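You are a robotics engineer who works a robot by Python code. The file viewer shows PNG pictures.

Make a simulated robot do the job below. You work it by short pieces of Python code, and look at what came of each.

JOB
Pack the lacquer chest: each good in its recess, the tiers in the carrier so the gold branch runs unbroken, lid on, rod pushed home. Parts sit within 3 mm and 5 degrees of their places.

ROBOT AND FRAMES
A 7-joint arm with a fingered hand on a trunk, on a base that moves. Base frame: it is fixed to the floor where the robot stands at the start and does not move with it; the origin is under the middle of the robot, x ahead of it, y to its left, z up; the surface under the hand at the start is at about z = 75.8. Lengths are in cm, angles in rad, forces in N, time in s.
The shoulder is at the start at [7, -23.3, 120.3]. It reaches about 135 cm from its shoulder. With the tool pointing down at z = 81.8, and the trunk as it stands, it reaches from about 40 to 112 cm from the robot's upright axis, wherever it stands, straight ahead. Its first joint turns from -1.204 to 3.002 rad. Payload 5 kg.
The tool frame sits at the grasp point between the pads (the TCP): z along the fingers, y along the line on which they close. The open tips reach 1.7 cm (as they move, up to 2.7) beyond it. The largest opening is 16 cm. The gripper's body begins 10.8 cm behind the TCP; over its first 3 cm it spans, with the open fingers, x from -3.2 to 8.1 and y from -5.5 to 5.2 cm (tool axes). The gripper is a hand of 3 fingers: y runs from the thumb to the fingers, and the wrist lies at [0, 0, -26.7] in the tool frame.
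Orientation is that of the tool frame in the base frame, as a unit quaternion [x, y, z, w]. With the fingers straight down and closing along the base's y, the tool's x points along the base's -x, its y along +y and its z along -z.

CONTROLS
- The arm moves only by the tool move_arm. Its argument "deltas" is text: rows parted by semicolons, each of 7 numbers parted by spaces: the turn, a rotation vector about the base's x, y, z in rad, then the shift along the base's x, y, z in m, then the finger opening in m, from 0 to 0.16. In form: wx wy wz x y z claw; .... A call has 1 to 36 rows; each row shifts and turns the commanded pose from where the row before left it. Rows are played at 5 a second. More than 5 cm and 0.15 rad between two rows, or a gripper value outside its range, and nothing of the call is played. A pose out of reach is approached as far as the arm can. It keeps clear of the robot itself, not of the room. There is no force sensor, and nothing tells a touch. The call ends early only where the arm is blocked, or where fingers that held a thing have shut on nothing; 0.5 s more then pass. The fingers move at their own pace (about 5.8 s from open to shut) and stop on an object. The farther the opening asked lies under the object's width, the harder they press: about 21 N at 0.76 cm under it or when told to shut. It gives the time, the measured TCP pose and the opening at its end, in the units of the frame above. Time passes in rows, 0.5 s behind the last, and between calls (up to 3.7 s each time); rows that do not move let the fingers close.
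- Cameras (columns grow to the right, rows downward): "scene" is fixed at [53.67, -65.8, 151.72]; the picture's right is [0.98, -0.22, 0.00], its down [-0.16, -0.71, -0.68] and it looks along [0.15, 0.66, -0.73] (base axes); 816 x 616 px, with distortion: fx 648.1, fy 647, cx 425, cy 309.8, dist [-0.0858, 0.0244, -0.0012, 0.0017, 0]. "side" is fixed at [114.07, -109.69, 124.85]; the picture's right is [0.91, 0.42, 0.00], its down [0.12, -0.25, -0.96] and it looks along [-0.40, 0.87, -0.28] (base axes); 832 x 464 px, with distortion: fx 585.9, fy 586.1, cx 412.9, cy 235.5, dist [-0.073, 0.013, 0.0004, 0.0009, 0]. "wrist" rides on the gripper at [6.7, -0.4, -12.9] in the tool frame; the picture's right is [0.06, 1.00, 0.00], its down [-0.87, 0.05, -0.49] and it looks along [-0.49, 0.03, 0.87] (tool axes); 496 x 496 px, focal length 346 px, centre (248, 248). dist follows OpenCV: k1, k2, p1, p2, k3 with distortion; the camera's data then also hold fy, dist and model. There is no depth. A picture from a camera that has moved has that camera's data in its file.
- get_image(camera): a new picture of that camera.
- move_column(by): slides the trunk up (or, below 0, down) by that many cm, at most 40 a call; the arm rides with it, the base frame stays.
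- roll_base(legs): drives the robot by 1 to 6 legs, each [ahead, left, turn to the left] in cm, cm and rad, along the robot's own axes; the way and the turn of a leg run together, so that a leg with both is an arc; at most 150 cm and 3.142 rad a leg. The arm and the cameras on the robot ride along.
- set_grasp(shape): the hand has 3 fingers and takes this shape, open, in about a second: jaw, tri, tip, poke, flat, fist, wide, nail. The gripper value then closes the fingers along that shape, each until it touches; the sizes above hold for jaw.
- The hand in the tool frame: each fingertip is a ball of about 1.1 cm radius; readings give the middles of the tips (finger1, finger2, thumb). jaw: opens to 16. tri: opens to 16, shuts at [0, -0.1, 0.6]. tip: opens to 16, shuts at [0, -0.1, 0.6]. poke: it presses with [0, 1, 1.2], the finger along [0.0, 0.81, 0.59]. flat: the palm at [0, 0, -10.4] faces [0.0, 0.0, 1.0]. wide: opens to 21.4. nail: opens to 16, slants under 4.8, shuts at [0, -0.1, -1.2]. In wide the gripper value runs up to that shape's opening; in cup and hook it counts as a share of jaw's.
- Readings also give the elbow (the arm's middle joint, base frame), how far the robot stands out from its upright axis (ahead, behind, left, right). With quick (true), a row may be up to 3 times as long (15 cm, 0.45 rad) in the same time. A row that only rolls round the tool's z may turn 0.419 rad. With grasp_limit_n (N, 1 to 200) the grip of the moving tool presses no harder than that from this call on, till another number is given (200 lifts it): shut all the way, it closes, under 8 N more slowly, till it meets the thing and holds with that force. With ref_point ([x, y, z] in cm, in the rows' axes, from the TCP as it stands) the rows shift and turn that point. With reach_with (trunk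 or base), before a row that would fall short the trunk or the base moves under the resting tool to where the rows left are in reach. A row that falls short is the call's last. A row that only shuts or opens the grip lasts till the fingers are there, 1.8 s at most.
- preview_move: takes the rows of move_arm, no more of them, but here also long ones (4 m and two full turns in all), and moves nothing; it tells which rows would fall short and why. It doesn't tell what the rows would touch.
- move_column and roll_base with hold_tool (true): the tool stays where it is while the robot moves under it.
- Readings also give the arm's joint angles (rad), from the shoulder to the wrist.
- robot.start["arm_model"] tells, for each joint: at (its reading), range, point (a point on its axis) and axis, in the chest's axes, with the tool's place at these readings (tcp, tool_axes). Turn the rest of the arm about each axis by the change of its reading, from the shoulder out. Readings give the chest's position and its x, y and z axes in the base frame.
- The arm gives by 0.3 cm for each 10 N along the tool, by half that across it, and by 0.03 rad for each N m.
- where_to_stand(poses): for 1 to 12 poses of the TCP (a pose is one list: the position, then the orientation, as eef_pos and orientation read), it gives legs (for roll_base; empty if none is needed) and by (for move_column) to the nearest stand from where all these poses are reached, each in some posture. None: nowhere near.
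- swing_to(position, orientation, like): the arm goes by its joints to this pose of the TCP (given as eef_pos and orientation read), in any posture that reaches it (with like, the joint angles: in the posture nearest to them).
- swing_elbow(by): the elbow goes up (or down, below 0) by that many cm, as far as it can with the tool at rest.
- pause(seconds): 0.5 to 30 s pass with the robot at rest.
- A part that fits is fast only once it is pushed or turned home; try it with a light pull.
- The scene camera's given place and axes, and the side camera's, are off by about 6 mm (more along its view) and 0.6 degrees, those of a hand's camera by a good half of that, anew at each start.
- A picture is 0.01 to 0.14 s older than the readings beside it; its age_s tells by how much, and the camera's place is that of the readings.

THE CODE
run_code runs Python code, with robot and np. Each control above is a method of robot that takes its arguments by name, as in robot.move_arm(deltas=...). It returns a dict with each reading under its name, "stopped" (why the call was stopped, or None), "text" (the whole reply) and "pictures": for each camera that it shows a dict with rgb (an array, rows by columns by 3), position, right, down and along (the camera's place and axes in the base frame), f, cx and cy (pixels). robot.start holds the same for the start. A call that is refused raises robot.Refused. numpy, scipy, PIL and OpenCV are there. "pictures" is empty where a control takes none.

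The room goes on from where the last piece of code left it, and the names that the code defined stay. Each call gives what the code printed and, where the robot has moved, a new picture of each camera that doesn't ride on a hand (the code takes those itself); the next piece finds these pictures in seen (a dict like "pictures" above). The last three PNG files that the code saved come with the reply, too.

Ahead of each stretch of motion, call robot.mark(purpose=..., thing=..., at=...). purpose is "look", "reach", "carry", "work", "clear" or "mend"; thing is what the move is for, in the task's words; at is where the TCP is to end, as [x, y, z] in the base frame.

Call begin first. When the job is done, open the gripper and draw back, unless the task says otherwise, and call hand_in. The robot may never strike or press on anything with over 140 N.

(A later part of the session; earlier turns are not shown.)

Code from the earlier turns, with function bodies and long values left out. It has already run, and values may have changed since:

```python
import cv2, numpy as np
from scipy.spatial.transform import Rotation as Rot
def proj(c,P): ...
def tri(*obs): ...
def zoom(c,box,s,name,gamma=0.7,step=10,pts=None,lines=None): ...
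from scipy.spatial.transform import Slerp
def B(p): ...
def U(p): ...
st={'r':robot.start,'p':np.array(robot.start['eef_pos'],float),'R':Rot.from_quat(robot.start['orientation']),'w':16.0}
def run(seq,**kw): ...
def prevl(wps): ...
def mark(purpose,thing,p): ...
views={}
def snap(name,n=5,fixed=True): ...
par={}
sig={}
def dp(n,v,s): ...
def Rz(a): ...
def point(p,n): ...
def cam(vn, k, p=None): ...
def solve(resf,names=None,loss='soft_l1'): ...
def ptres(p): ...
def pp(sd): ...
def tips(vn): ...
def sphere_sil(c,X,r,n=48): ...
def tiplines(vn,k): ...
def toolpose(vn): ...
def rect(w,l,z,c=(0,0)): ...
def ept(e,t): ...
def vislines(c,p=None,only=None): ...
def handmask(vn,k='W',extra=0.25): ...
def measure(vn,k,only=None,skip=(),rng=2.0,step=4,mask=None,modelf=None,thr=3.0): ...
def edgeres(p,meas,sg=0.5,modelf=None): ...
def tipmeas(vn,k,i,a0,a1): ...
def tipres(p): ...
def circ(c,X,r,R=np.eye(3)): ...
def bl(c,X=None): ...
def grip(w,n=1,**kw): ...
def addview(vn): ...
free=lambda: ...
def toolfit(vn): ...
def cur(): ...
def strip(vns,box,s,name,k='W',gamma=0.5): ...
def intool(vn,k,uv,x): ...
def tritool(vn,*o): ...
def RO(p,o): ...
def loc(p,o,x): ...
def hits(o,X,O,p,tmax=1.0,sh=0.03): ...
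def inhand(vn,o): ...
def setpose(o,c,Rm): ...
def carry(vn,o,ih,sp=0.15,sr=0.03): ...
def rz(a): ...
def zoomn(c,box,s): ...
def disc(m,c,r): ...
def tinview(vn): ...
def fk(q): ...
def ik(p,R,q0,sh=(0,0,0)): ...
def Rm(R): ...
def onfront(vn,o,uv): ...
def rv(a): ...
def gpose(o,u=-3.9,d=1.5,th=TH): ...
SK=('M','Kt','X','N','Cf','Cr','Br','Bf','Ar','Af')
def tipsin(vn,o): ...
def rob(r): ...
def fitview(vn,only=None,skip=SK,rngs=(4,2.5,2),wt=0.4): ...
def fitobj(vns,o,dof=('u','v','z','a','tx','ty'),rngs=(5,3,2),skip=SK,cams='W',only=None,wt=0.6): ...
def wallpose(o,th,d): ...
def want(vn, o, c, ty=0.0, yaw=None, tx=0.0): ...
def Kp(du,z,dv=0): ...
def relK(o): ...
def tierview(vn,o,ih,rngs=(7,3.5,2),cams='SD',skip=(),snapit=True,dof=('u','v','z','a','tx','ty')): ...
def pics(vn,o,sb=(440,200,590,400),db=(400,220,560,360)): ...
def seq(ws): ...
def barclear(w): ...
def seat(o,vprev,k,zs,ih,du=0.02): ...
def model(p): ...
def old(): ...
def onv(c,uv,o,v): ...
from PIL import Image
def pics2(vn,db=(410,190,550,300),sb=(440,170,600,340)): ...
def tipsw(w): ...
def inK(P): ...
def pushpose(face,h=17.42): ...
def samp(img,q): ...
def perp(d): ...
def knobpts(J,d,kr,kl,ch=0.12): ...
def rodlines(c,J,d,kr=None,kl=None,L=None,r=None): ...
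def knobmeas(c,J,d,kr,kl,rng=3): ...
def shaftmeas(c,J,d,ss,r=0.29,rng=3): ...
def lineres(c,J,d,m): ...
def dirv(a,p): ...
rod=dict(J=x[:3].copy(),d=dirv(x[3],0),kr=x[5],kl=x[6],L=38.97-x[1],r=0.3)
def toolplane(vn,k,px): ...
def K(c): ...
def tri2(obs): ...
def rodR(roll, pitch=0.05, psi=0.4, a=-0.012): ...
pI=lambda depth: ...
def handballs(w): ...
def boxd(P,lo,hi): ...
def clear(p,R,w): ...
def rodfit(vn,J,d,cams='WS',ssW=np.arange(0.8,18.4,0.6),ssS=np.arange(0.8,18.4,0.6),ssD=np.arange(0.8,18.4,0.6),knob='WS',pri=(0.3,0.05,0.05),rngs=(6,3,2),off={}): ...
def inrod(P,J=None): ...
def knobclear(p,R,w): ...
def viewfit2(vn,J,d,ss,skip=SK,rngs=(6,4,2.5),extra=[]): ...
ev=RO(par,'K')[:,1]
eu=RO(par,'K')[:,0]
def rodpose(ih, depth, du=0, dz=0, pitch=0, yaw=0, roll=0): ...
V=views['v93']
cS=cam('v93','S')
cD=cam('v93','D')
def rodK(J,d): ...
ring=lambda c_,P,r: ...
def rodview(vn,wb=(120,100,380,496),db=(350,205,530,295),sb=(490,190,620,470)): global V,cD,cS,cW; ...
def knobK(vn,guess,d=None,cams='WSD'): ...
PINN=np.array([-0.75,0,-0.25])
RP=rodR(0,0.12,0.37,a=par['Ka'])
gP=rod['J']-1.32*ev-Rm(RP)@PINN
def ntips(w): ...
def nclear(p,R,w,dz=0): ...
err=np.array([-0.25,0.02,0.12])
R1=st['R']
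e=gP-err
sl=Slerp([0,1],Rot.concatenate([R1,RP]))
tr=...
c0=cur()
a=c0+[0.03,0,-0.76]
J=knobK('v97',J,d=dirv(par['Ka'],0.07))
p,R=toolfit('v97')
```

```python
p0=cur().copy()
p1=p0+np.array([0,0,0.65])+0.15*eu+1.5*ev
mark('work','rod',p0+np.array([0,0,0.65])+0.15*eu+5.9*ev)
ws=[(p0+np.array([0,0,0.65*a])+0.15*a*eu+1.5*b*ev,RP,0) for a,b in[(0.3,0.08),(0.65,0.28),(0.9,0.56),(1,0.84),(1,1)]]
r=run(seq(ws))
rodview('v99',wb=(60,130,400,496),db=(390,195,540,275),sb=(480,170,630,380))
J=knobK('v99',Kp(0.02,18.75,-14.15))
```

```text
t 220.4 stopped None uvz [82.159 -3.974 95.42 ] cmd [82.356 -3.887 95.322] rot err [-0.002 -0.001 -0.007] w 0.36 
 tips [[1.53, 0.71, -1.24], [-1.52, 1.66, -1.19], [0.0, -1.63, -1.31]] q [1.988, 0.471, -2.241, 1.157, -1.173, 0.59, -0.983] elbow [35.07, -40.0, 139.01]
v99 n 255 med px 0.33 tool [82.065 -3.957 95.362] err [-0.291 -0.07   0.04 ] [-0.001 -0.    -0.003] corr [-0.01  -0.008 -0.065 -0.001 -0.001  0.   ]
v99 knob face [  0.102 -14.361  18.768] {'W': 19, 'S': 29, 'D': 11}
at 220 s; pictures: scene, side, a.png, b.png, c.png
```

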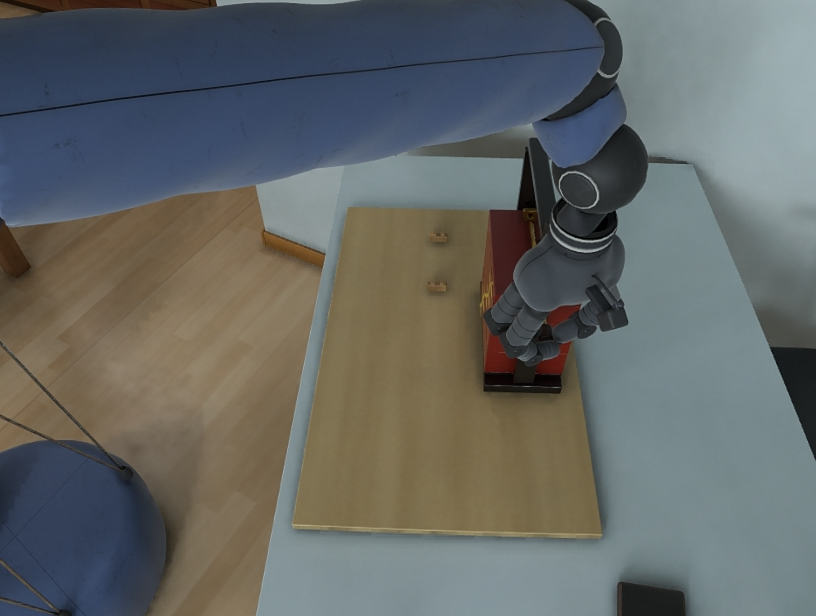

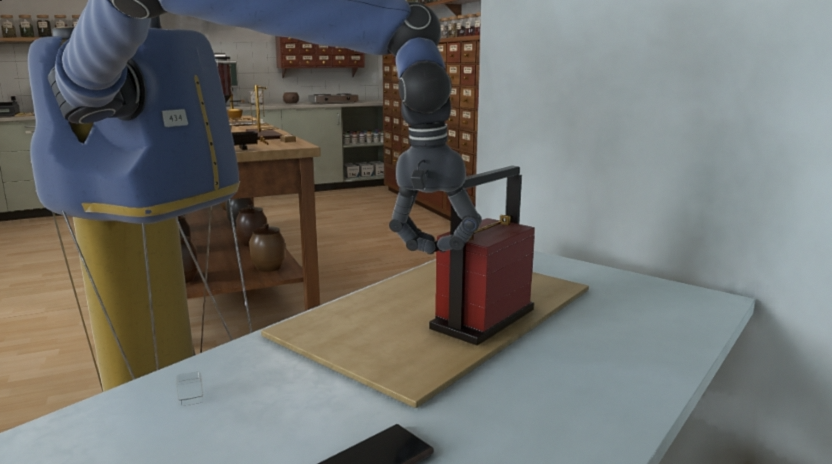

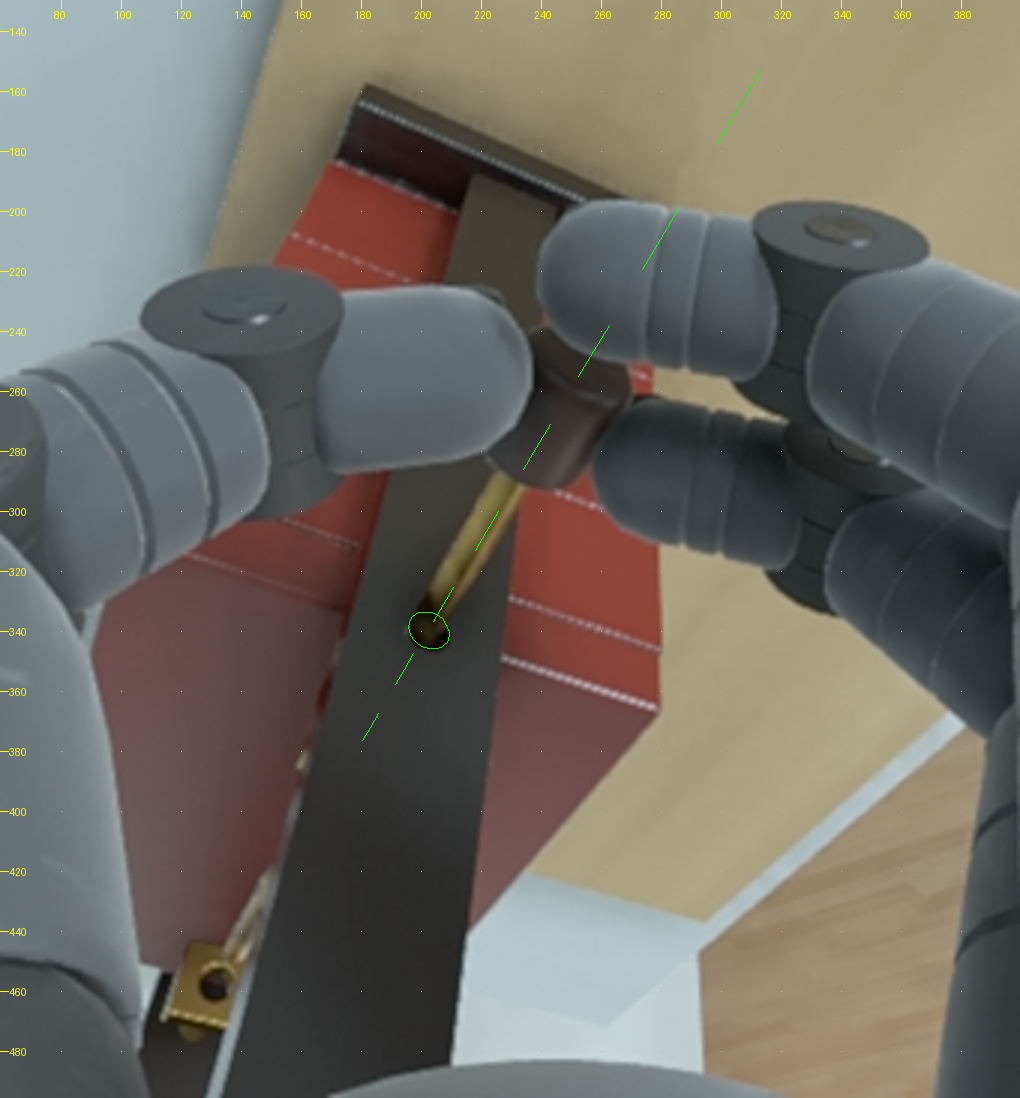

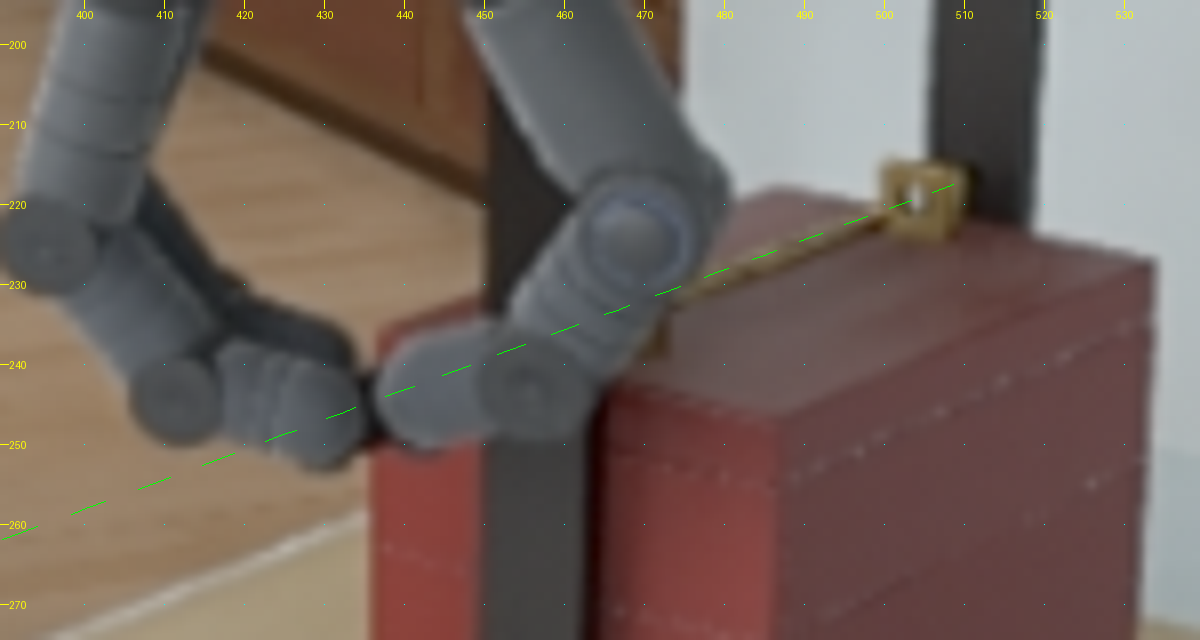

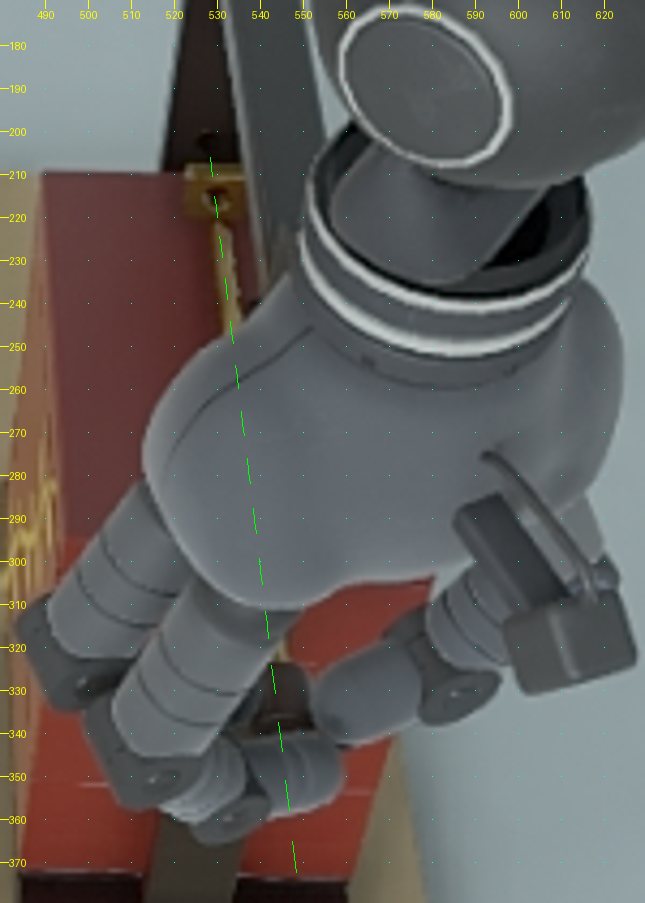

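```python
print(inK(tri((cS,(530.3,220)),(cD,(501,220.7)))[0]) if isinstance(tri((cS,(530.3,220)),(cD,(501,220.7))),tuple) else inK(tri((cS,(530.3,220)),(cD,(501,220.7)))))
p0=cur().copy()
ws=[(p0+np.array([0,0,-0.03*b])+2.9*b*ev,RP,0) for b in[0.08,0.22,0.38,0.54,0.70,0.84,0.95,1]]
r=run(seq(ws))
rodview('v100',wb=(60,130,400,496),db=(390,195,540,275),sb=(480,170,630,380))
J=knobK('v100',Kp(0.08,18.75,-11.45))
```

```text
[ 0.067  5.029 18.748]
t 222.2 stopped None uvz [82.136 -1.112 95.43 ] cmd [82.391 -0.987 95.292] rot err [-0.002 -0.001 -0.007] w 0.34 
 tips [[1.53, 0.71, -1.24], [-1.52, 1.66, -1.19], [-0.05, -1.46, -1.33]] q [1.976, 0.435, -2.225, 1.136, -1.176, 0.592, -0.962] elbow [35.99, -38.45, 139.02]
v100 n 197 med px 0.71 tool [82.112 -1.338 95.365] err [-0.278 -0.35   0.073] [-0.005  0.001 -0.002] corr [-0.011 -0.104 -0.012 -0.003 -0.002 -0.001]
v100 knob face [  0.074 -11.456  18.715] {'W': 9, 'S': 26, 'D': 9}
at 222 s; pictures: scene, side, a.png, b.png, c.png
```

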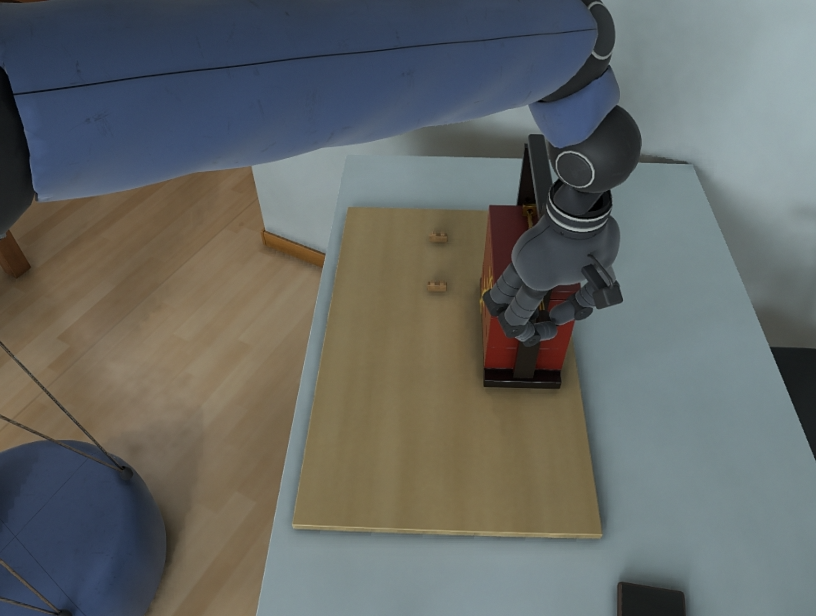

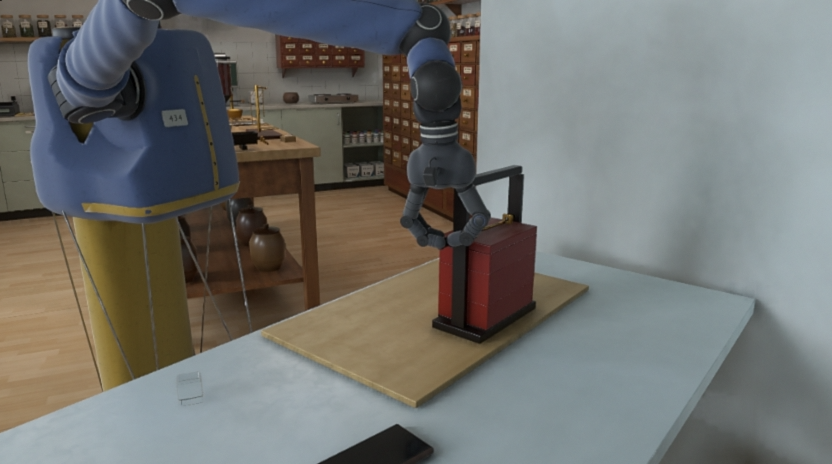

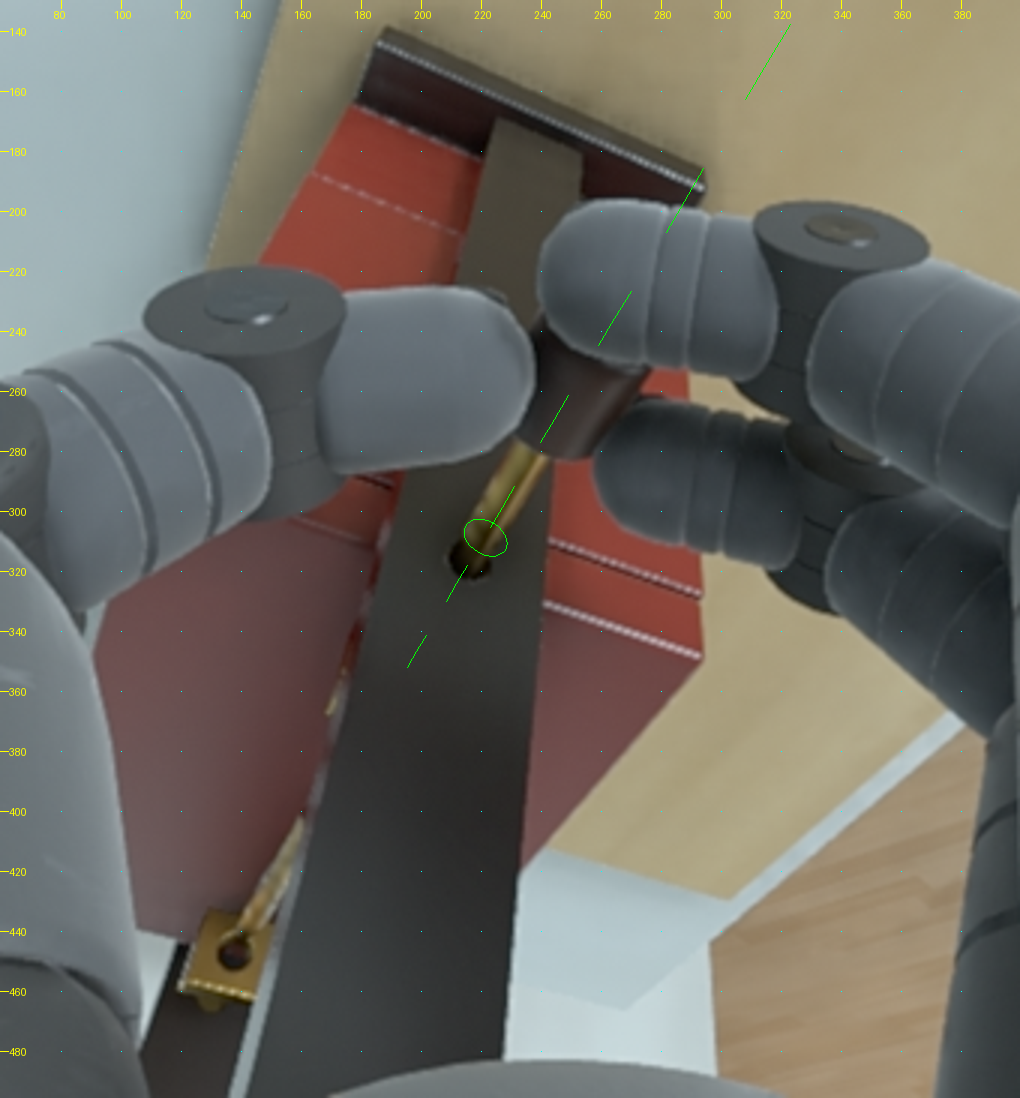

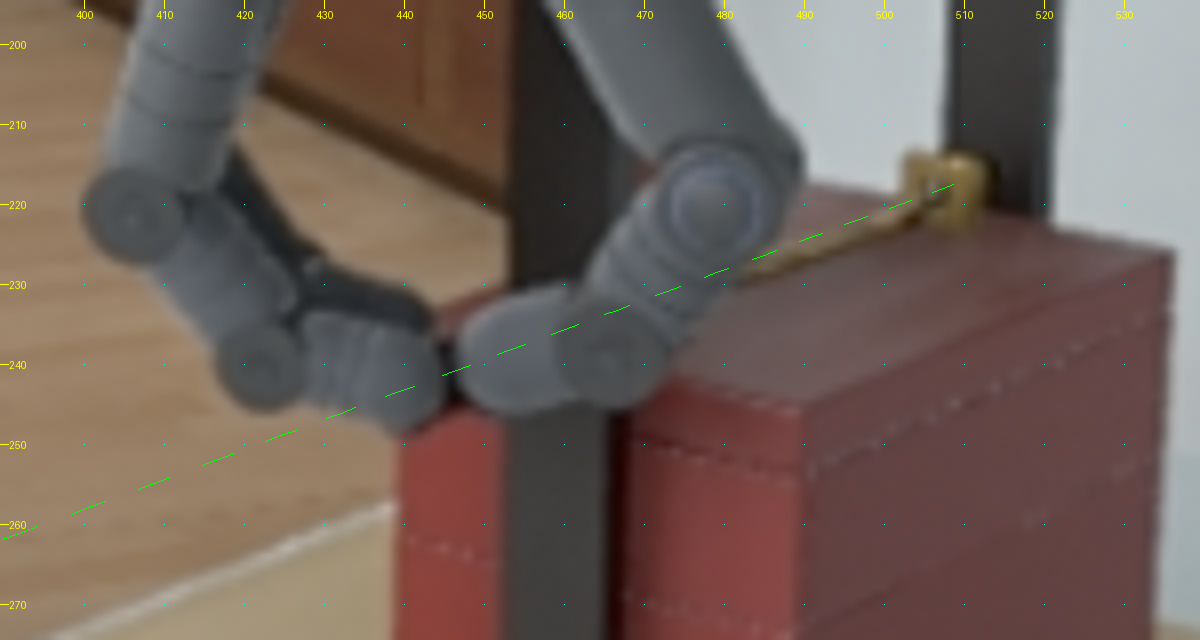

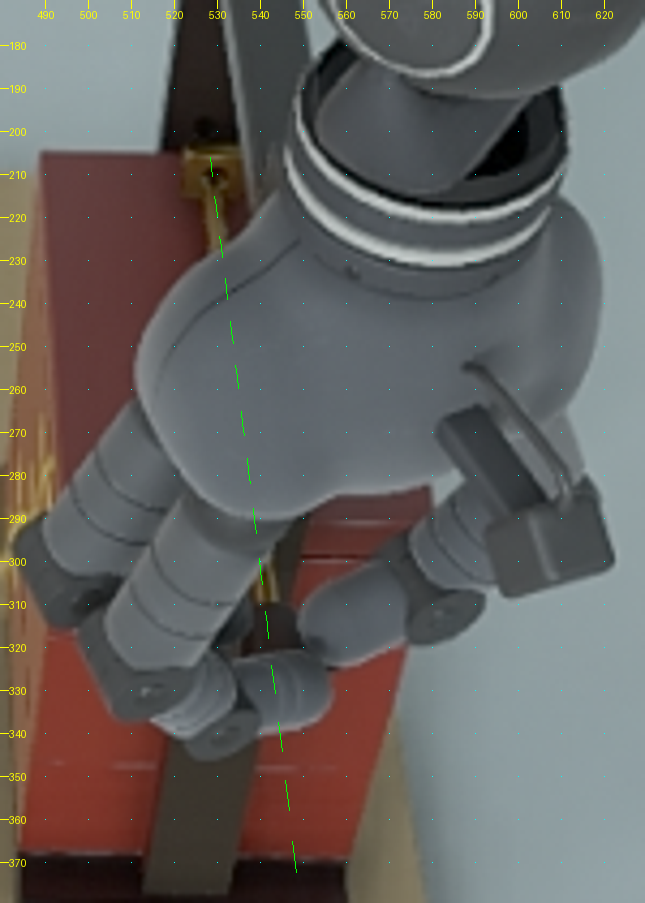

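```python
print({k:round(float(v),3) for k,v in par.items() if not k.startswith('v')})
print(SK)
zoom(V['W'],(105,390,185,475),12,'a.png',step=5)
zoom(V['D'],(485,205,525,235),24,'b.png',gamma=0.7,step=2)
zoom(V['S'],(512,190,547,232),24,'c.png',gamma=0.7,step=2)
```

```text
{'Sp0': 0.513, 'Sr0': 0.006, 'Sp1': 0.252, 'Sr1': -0.008, 'Sp2': -1.251, 'Sr2': -0.003, 'Sf': 0.0, 'Dp0': 0.27, 'Dr0': 0.004, 'Dp1': 0.08, 'Dr1': 0.003, 'Dp2': -0.05, 'Dr2': -0.002, 'Df': 0.0, 'Wp0': 0.025, 'Wr0': 0.001, 'Wp1': -0.192, 'Wr1': -0.001, 'Wp2': -0.551, 'Wr2': 0.005, 'Wf': 0.0, 'Au': 81.832, 'Av': 12.283, 'Aa': -0.011, 'Ah': 5.969, 'Bu': 81.829, 'Bv': 12.223, 'Ba': -0.012, 'Bh': 4.547, 'Cu': 81.845, 'Cv': 12.25, 'Ca': -0.01, 'Ch': 3.573, 'Lu': 81.879, 'Lv': 12.261, 'La': -0.01, 'Lh': 1.347, 'Ku': 81.799, 'Kv': 12.272, 'Ka': -0.012, 'Kh': 1.402, 'Xu': 59.208, 'Xv': 12.259, 'Xa': -0.002, 'Xh': 2.41, 'Mu': 71.283, 'Mv': 12.097, 'Ma': -0.011, 'Mh': 0.8, 'z0': 77.094, 'foot': 0.373, 'TW': 10.914, 'TL': 16.928, 'KL': 20.595, 'XW': 3.348, 'XL': 9.928, 'MW': 37.775, 'ML': 61.776, 'Nu': 59.536, 'Nv': 33.231, 'Nh': -50.0, 'Ou': 83.563, 'Ov': -4.95, 'Oh': 4.65, 'hz': 18.814, 'Pin': 8.821, 'Pout': 9.748, 'Ru': 69.491, 'Rv': 38.909, 'Rz': 1.615, 'wt': 0.483, 'ins': 1.563, 'flo': 0.72, 'rA': 1.671, 'rC': 2.297, 'RW': 3.541, 'RL': 10.118, 'PW': 2.803, 'Ph': 27.485, 'lip': 0.45, 'Nr': 2.2, 'Nl': 1.91, 'Nd': 0.753, 'Or': 1.5, 'Oc': 1.1, 'Ob': 3.2, 'BW': 2.057, 'BH': 1.385, 'Aru': 0.0, 'Arv': 0.0, 'Bru': 0.0, 'Brv': 0.0, 'Cru': 0.0, 'Crv': 0.0, 'rf': 0.974, 'Az': 6.352, 'Atx': -0.001, 'Aty': 0.001, 'Bz': 1.734, 'Btx': -0.008, 'Bty': -0.004, 'Cz': 12.348, 'Ctx': -0.002, 'Cty': -0.0, 'Lz': 16.03, 'Ltx': 0.0, 'Lty': 0.0, 'Xz': -50.0, 'Xtx': -0.001, 'Xty': 0.026, 'Kl': 2.035, 'Ev': 6.315, 'EW': 1.937, 'ET': 0.58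, 'EH': 1.917, 'Ez': 1.1, 'Er': 0.47}
('M', 'Kt', 'X', 'N', 'Cf', 'Cr', 'Br', 'Bf', 'Ar', 'Af')
at 222 s; pictures: a.png, b.png, c.png
```

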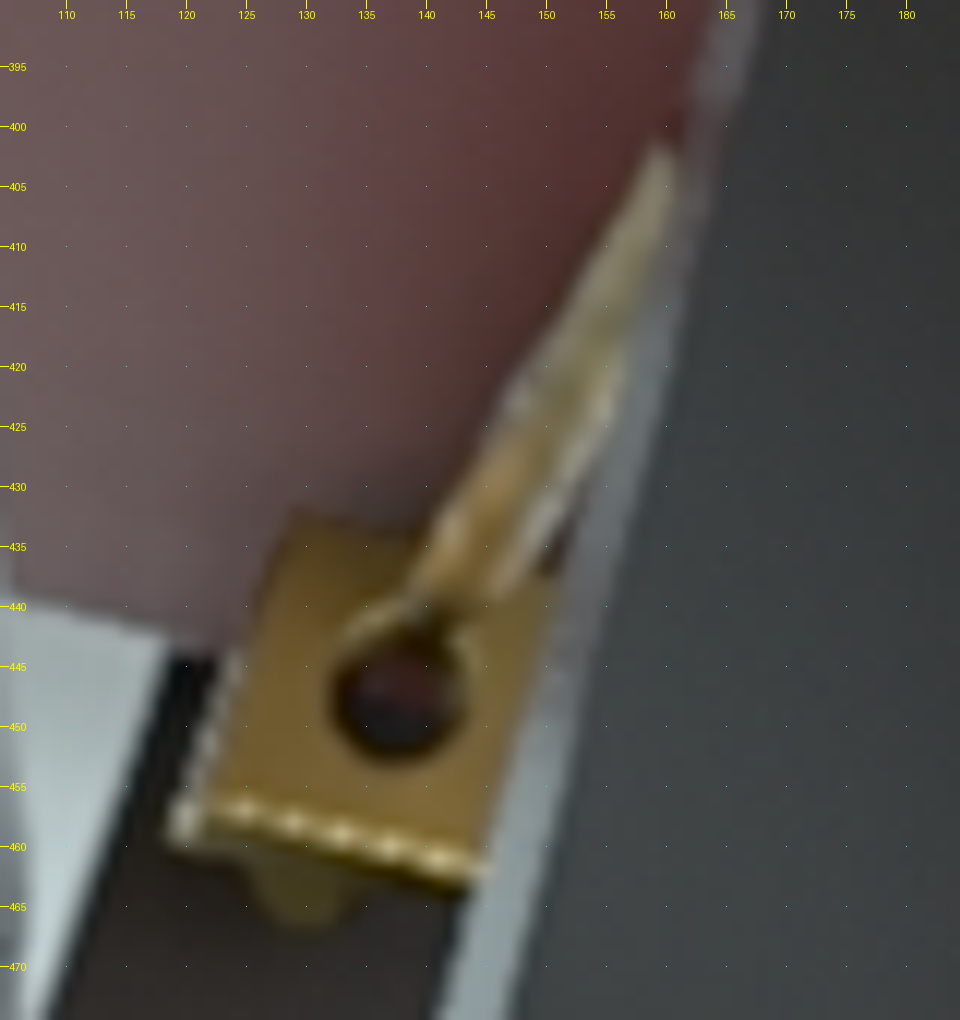

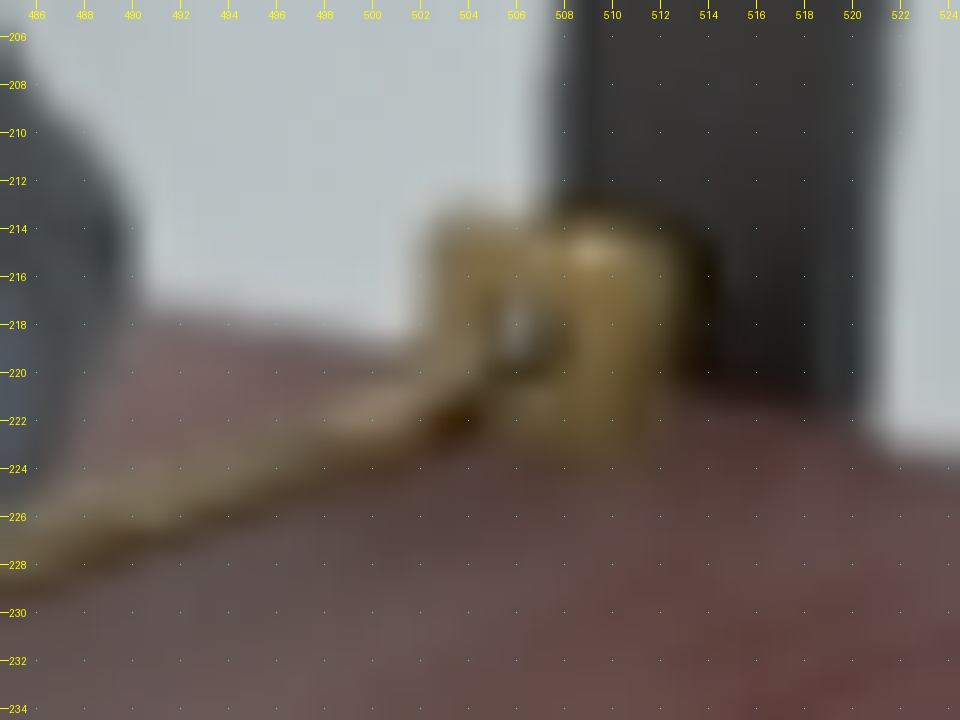

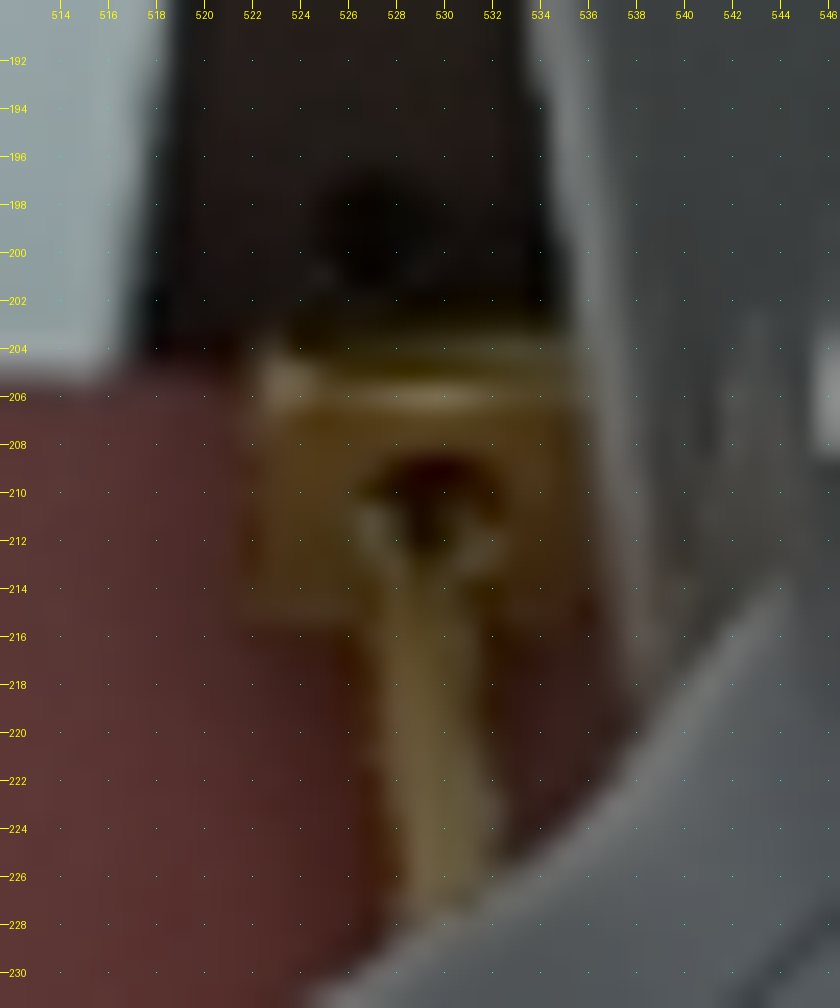

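```python
import copy
par_before=copy.deepcopy(par)
def pair(va,vb,k,box,s,name,gamma=0.7):
    zoom(views[va][k],box,s,'t1.png',gamma=gamma);zoom(views[vb][k],box,s,'t2.png',gamma=gamma)
    a=Image.open('t1.png');b=Image.open('t2.png');im=Image.new('RGB',(a.width*2,a.height));im.paste(a,(0,0));im.paste(b,(a.width,0));im.save(name)
    import os;os.remove('t1.png');os.remove('t2.png')
pair('v99','v100','D',(420,155,550,350),5,'a.png')
pair('v99','v100','S',(470,190,590,400),5,'b.png')
```

```text
at 222 s; pictures: a.png, b.png
```

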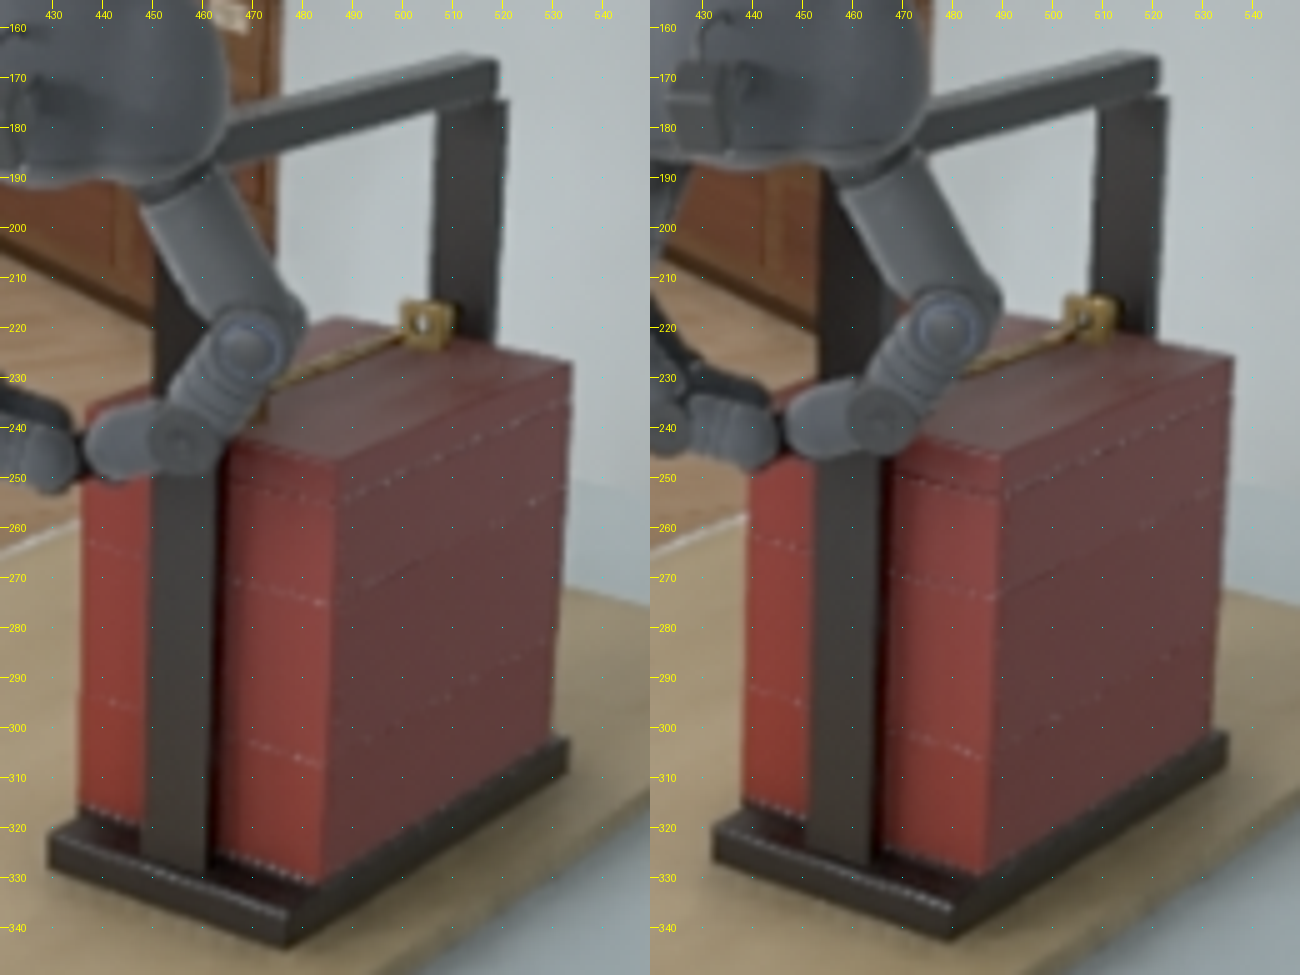

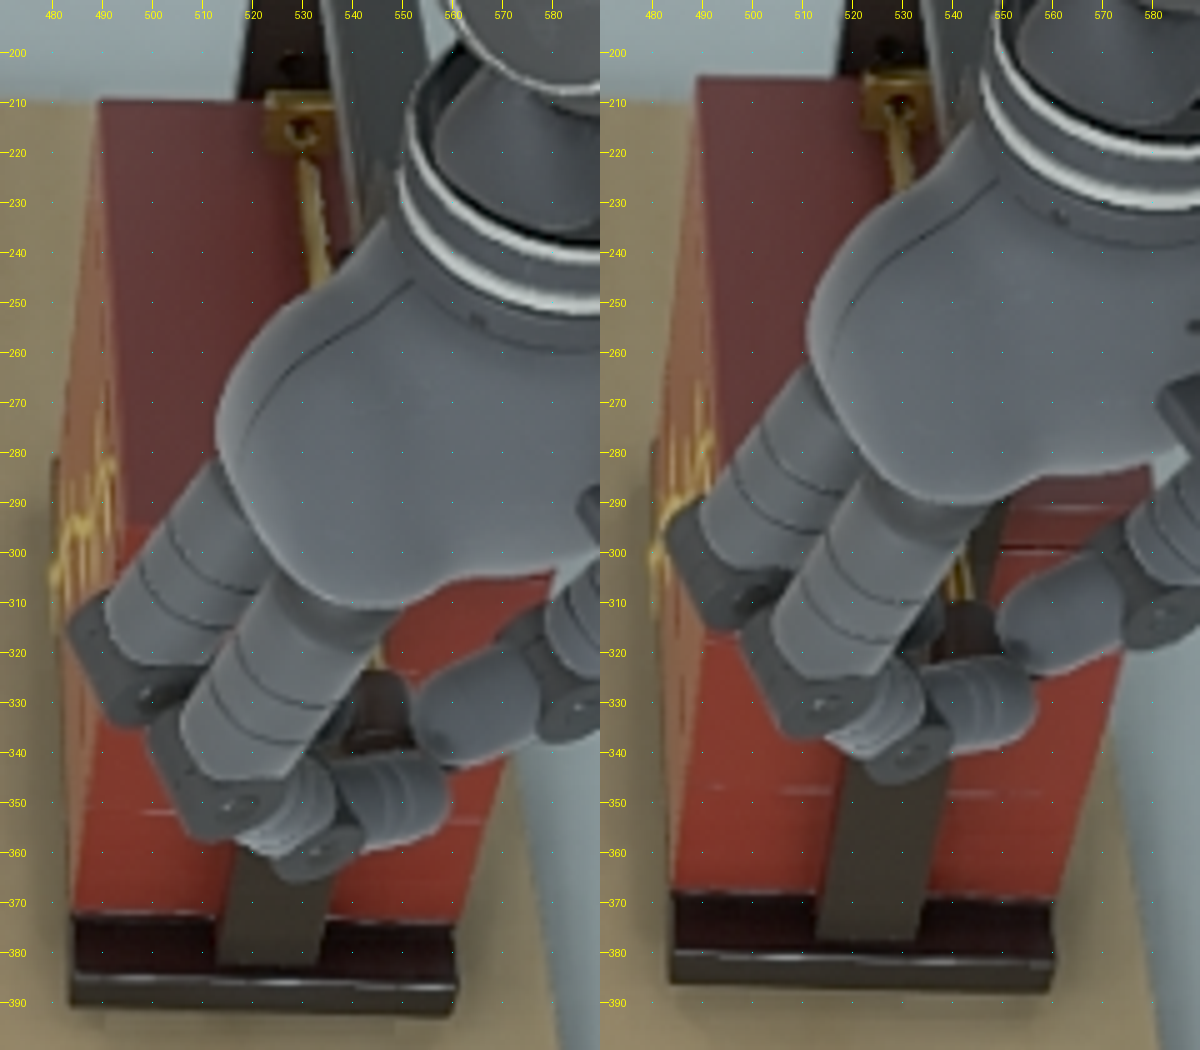

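```python
def handm(vn,k):
    m=handmask(vn,k,0.4)
    if k!='W':
        c=cam(vn,k);p,R=toolpose(vn)
        for X,r_ in[([0,0,-13],5.8),([0,0,-17],5.2),([0,0,-22],4.5),([0,0,-27],5.5),([6.7,0,-13.5],2.6)]:
            q=proj(c,sphere_sil(c,p+R@np.array(X,float),r_,24));cv2.fillConvexPoly(m,q.astype(np.int32),1)
    return m
def chestfit(vn,dv0=0.0,cams='SDW',rngs=(2.5,1.5,1.25),parts='KBACL'):
    addview(vn)
    for o in parts:
        par[o+'v']+=dv0
    names=[f'{vn}{a}{k}' for a in 'pr' for k in range(3)]
    for o in parts:
        for n,s in(('u',0.3),('v',0.5),('a',0.02))+((('z',0.1),('tx',0.01)) if o=='L' else ()):
            dp(o+n,par[o+n],s);names.append(o+n)
    for rng in rngs:
        m={(vn,k):measure(vn,k,skip=SK,rng=rng*(2 if k=='W' else 1),mask=handm(vn,k),step=3) for k in cams}
        sd,s=solve(lambda p:np.concatenate([rob(edgeres(p,{kk:m[kk]},0.35*rng*(1.5 if kk[1]=='W' else 0.6))) for kk in m]),names,loss='linear')
    print(vn,'K',[round(par['K'+n],3) for n in 'uva'],'tool',toolfit(vn)[0])
    for o in parts[1:]: relK(o)
    return m
par.update(par_before)
m=chestfit('v99');par99=copy.deepcopy(par)
m=chestfit('v100',0.85);par100=copy.deepcopy(par)
for o in 'KBACL': print(o,[round(par100[o+n]-par99[o+n],3) for n in 'uva'])
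```

```text
v99 K [np.float64(81.818), np.float64(12.241), np.float64(-0.011)] tool [82.103 -4.014 95.377]
B in carrier frame [ 0.02  -0.11   1.734] yaw -0.0011 tx -0.0080 ty -0.0040
A in carrier frame [0.051 0.026 6.352] yaw 0.0024 tx -0.0011 ty 0.0012
C in carrier frame [ 0.277 -0.14  12.348] yaw -0.0094 tx -0.0016 ty -0.0002
L in carrier frame [ 0.111 -0.044 16.128] yaw 0.0060 tx -0.0074 ty 0.0000
v100 K [np.float64(81.83), np.float64(13.073), np.float64(-0.01)] tool [82.129 -1.244 95.473]
B in carrier frame [ 0.027 -0.11   1.734] yaw 0.0047 tx -0.0080 ty -0.0040
A in carrier frame [ 0.064 -0.018  6.352] yaw 0.0023 tx -0.0011 ty 0.0012
C in carrier frame [ 0.442  0.04  12.348] yaw -0.0312 tx -0.0016 ty -0.0002
L in carrier frame [ 0.089  0.15  16.154] yaw 0.0038 tx -0.0079 ty 0.0000
K [np.float64(0.012), np.float64(0.832), np.float64(0.001)]
B [np.float64(0.019), np.float64(0.831), np.float64(0.007)]
A [np.float64(0.025), np.float64(0.787), np.float64(0.001)]
C [np.float64(0.178), np.float64(1.01), np.float64(-0.021)]
L [np.float64(-0.008), np.float64(1.026), np.float64(-0.001)]
at 222 s; pictures: none, as the robot has not moved
```

```python
keepv={k:v for k,v in par100.items() if k.startswith('v100')}
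par.update(par_before);par.update(keepv)
for o in 'KBAC': par[o+'v']+=0.83;par[o+'u']+=0.012
par['Lv']+=1.026
for o in 'KBACL':
    for n in 'uva': sig[o+n]=(par[o+n],sig[o+n][1])
addview('v100');fitview('v100')
V=views['v100'];cS=cam('v100','S');cD=cam('v100','D');cW=cam('v100','W')
J=knobK('v100',Kp(0.08,18.78,-13.15))
print(PINN)
p,R=toolfit('v100')
for t in V['r']['fingertips']: print(inK(p+R@np.array(t))-inK(J))
print('knob face in tool',(J-p)@R)
kp=knobpts(J,ev,rod['kr'],rod['kl'])
zoom(V['W'],(180,190,320,340),7,'a.png',step=10,pts=proj(cW,kp),lines=[ring(cW,Kp(0,18.79,-9.75),0.38)])
zoom(V['W'],(105,390,185,475),12,'b.png',step=5,lines=[ring(cW,Kp(0.08,18.79,6.02+0.2),0.47),ring(cW,Kp(0.0,18.79,8.82),0.4)])
zoom(V['S'],(515,285,570,345),16,'c.png',step=5,pts=proj(cS,kp))
```

```text
v100 n 288 med px 0.33 tool [82.078 -1.166 95.342] err [-0.313 -0.179  0.05 ] [ 0.     0.    -0.001] corr [-0.021  0.01  -0.074  0.001  0.     0.002]
v100 knob face [ -0.06  -13.134  18.594] {'W': 9, 'S': 17, 'D': 21}
[-0.75  0.   -0.25]
[ 0.389 -2.95   0.683]
[-1.597 -0.459  0.934]
[ 1.843 -0.721  1.043]
knob face in tool [-1.265  0.046 -0.208]
at 222 s; pictures: a.png, b.png, c.png
```

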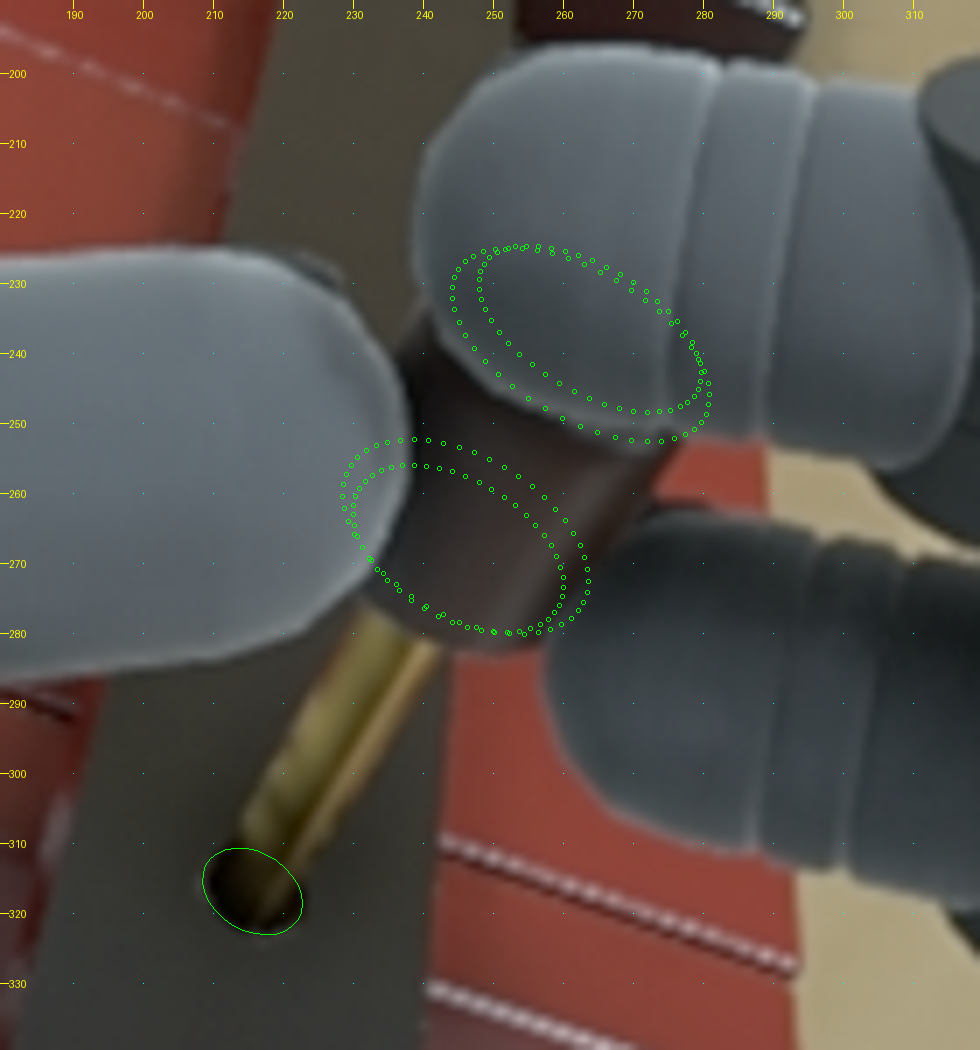

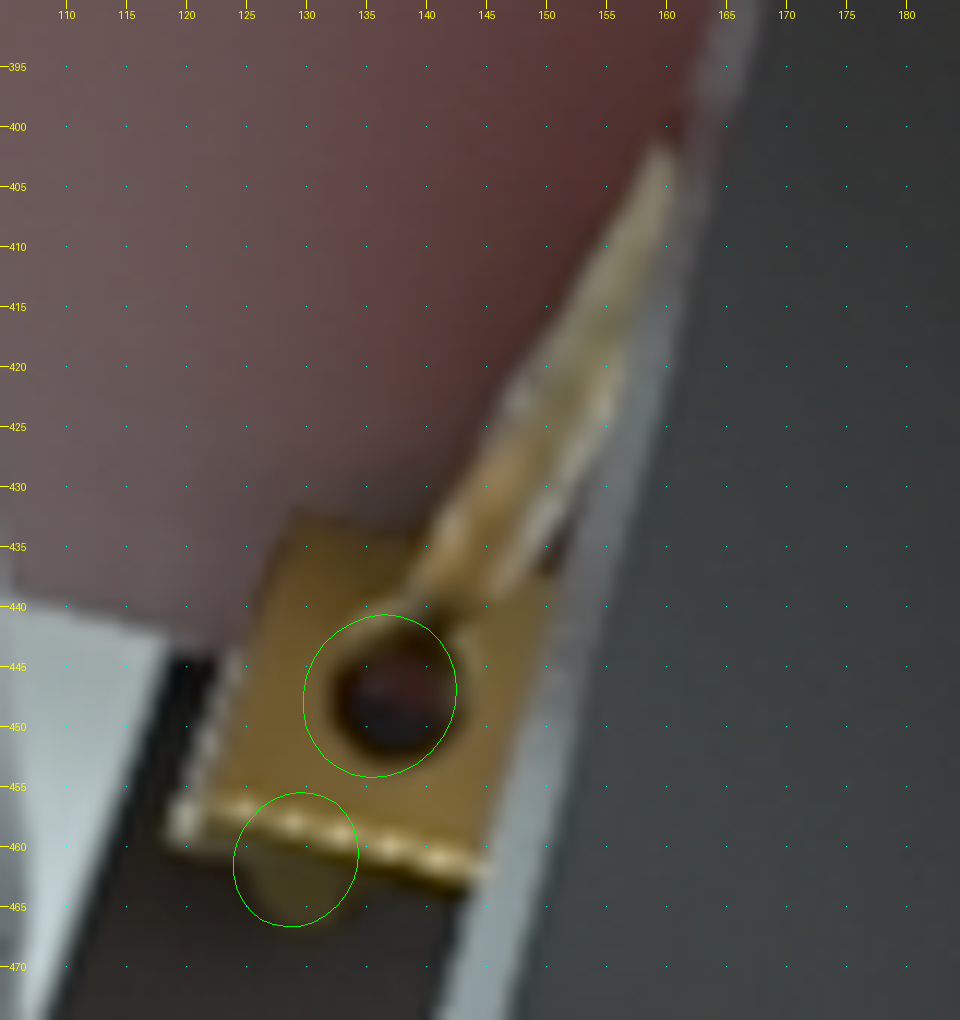

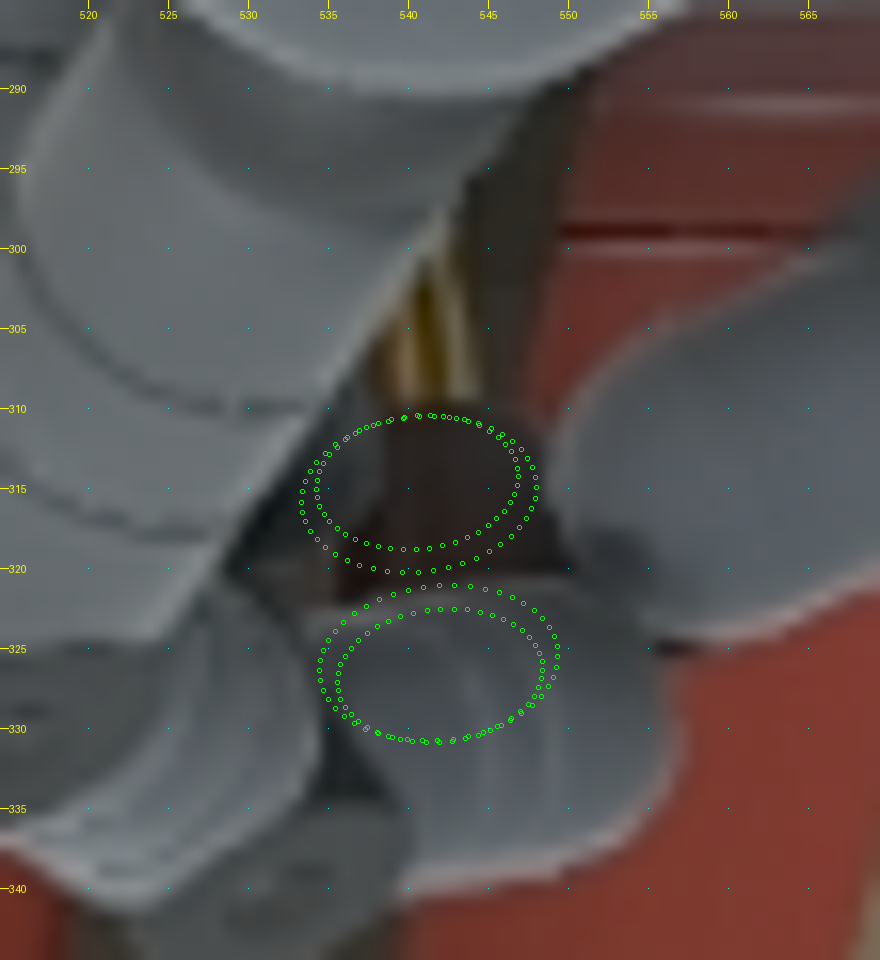

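```python
def tipview(vn):
    global V,cS,cD,cW
    snap(vn);addview(vn);fitview(vn,skip=SK)
    V=views[vn];cS=cam(vn,'S');cD=cam(vn,'D');cW=cam(vn,'W')
    q=proj(cW,Kp(0.03,18.79,6.22))[0].astype(int)
    zoom(V['W'],(q[0]-30,q[1]-55,q[0]+45,min(496,q[1]+30)),10,'t1.png',step=5)
    zoom(V['D'],(485,205,525,235),14,'t2.png',gamma=0.7,step=5)
    zoom(V['S'],(512,190,547,232),10,'t3.png',gamma=0.7,step=5)
    a,b,c=[Image.open(f't{i}.png').copy() for i in(1,2,3)]
    import os
    for i in(1,2,3): os.remove(f't{i}.png')
    im=Image.new('RGB',(a.width+b.width,max(a.height,b.height+c.height)));im.paste(a,(0,0));im.paste(b,(a.width,0));im.paste(c,(a.width,b.height));im.save('a.png')
    zoom(V['W'],(160,180,330,350),5.5,'b.png',step=10,lines=[ring(cW,Kp(0,18.79,-9.75),0.38)])
p0=cur().copy()
d=-0.55*ev+np.array([0,0,-0.12])-0.03*eu
mark('mend','rod',p0+d)
r=run(seq([(p0-0.55*a*ev+b*(np.array([0,0,-0.12])-0.03*eu),RP,0) for a,b in[(0.4,0.15),(0.8,0.65),(1,1)]]))
tipview('v101')
```

```text
t 223.2 stopped None uvz [82.18  -1.369 95.16 ] cmd [82.354 -1.537 95.172] rot err [-0.    -0.002 -0.005] w 0.34 
 tips [[1.53, 0.71, -1.24], [-1.52, 1.66, -1.19], [-0.05, -1.46, -1.33]] q [1.974, 0.442, -2.225, 1.14, -1.175, 0.588, -0.965] elbow [36.1, -38.73, 138.68]
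v101 n 265 med px 0.40 tool [82.09  -1.493 95.165] err [-0.264  0.044 -0.007] [ 0.003 -0.    -0.002] corr [ 0.04   0.04  -0.091  0.001  0.001  0.001]
at 223 s; pictures: scene, side, a.png, b.png
```

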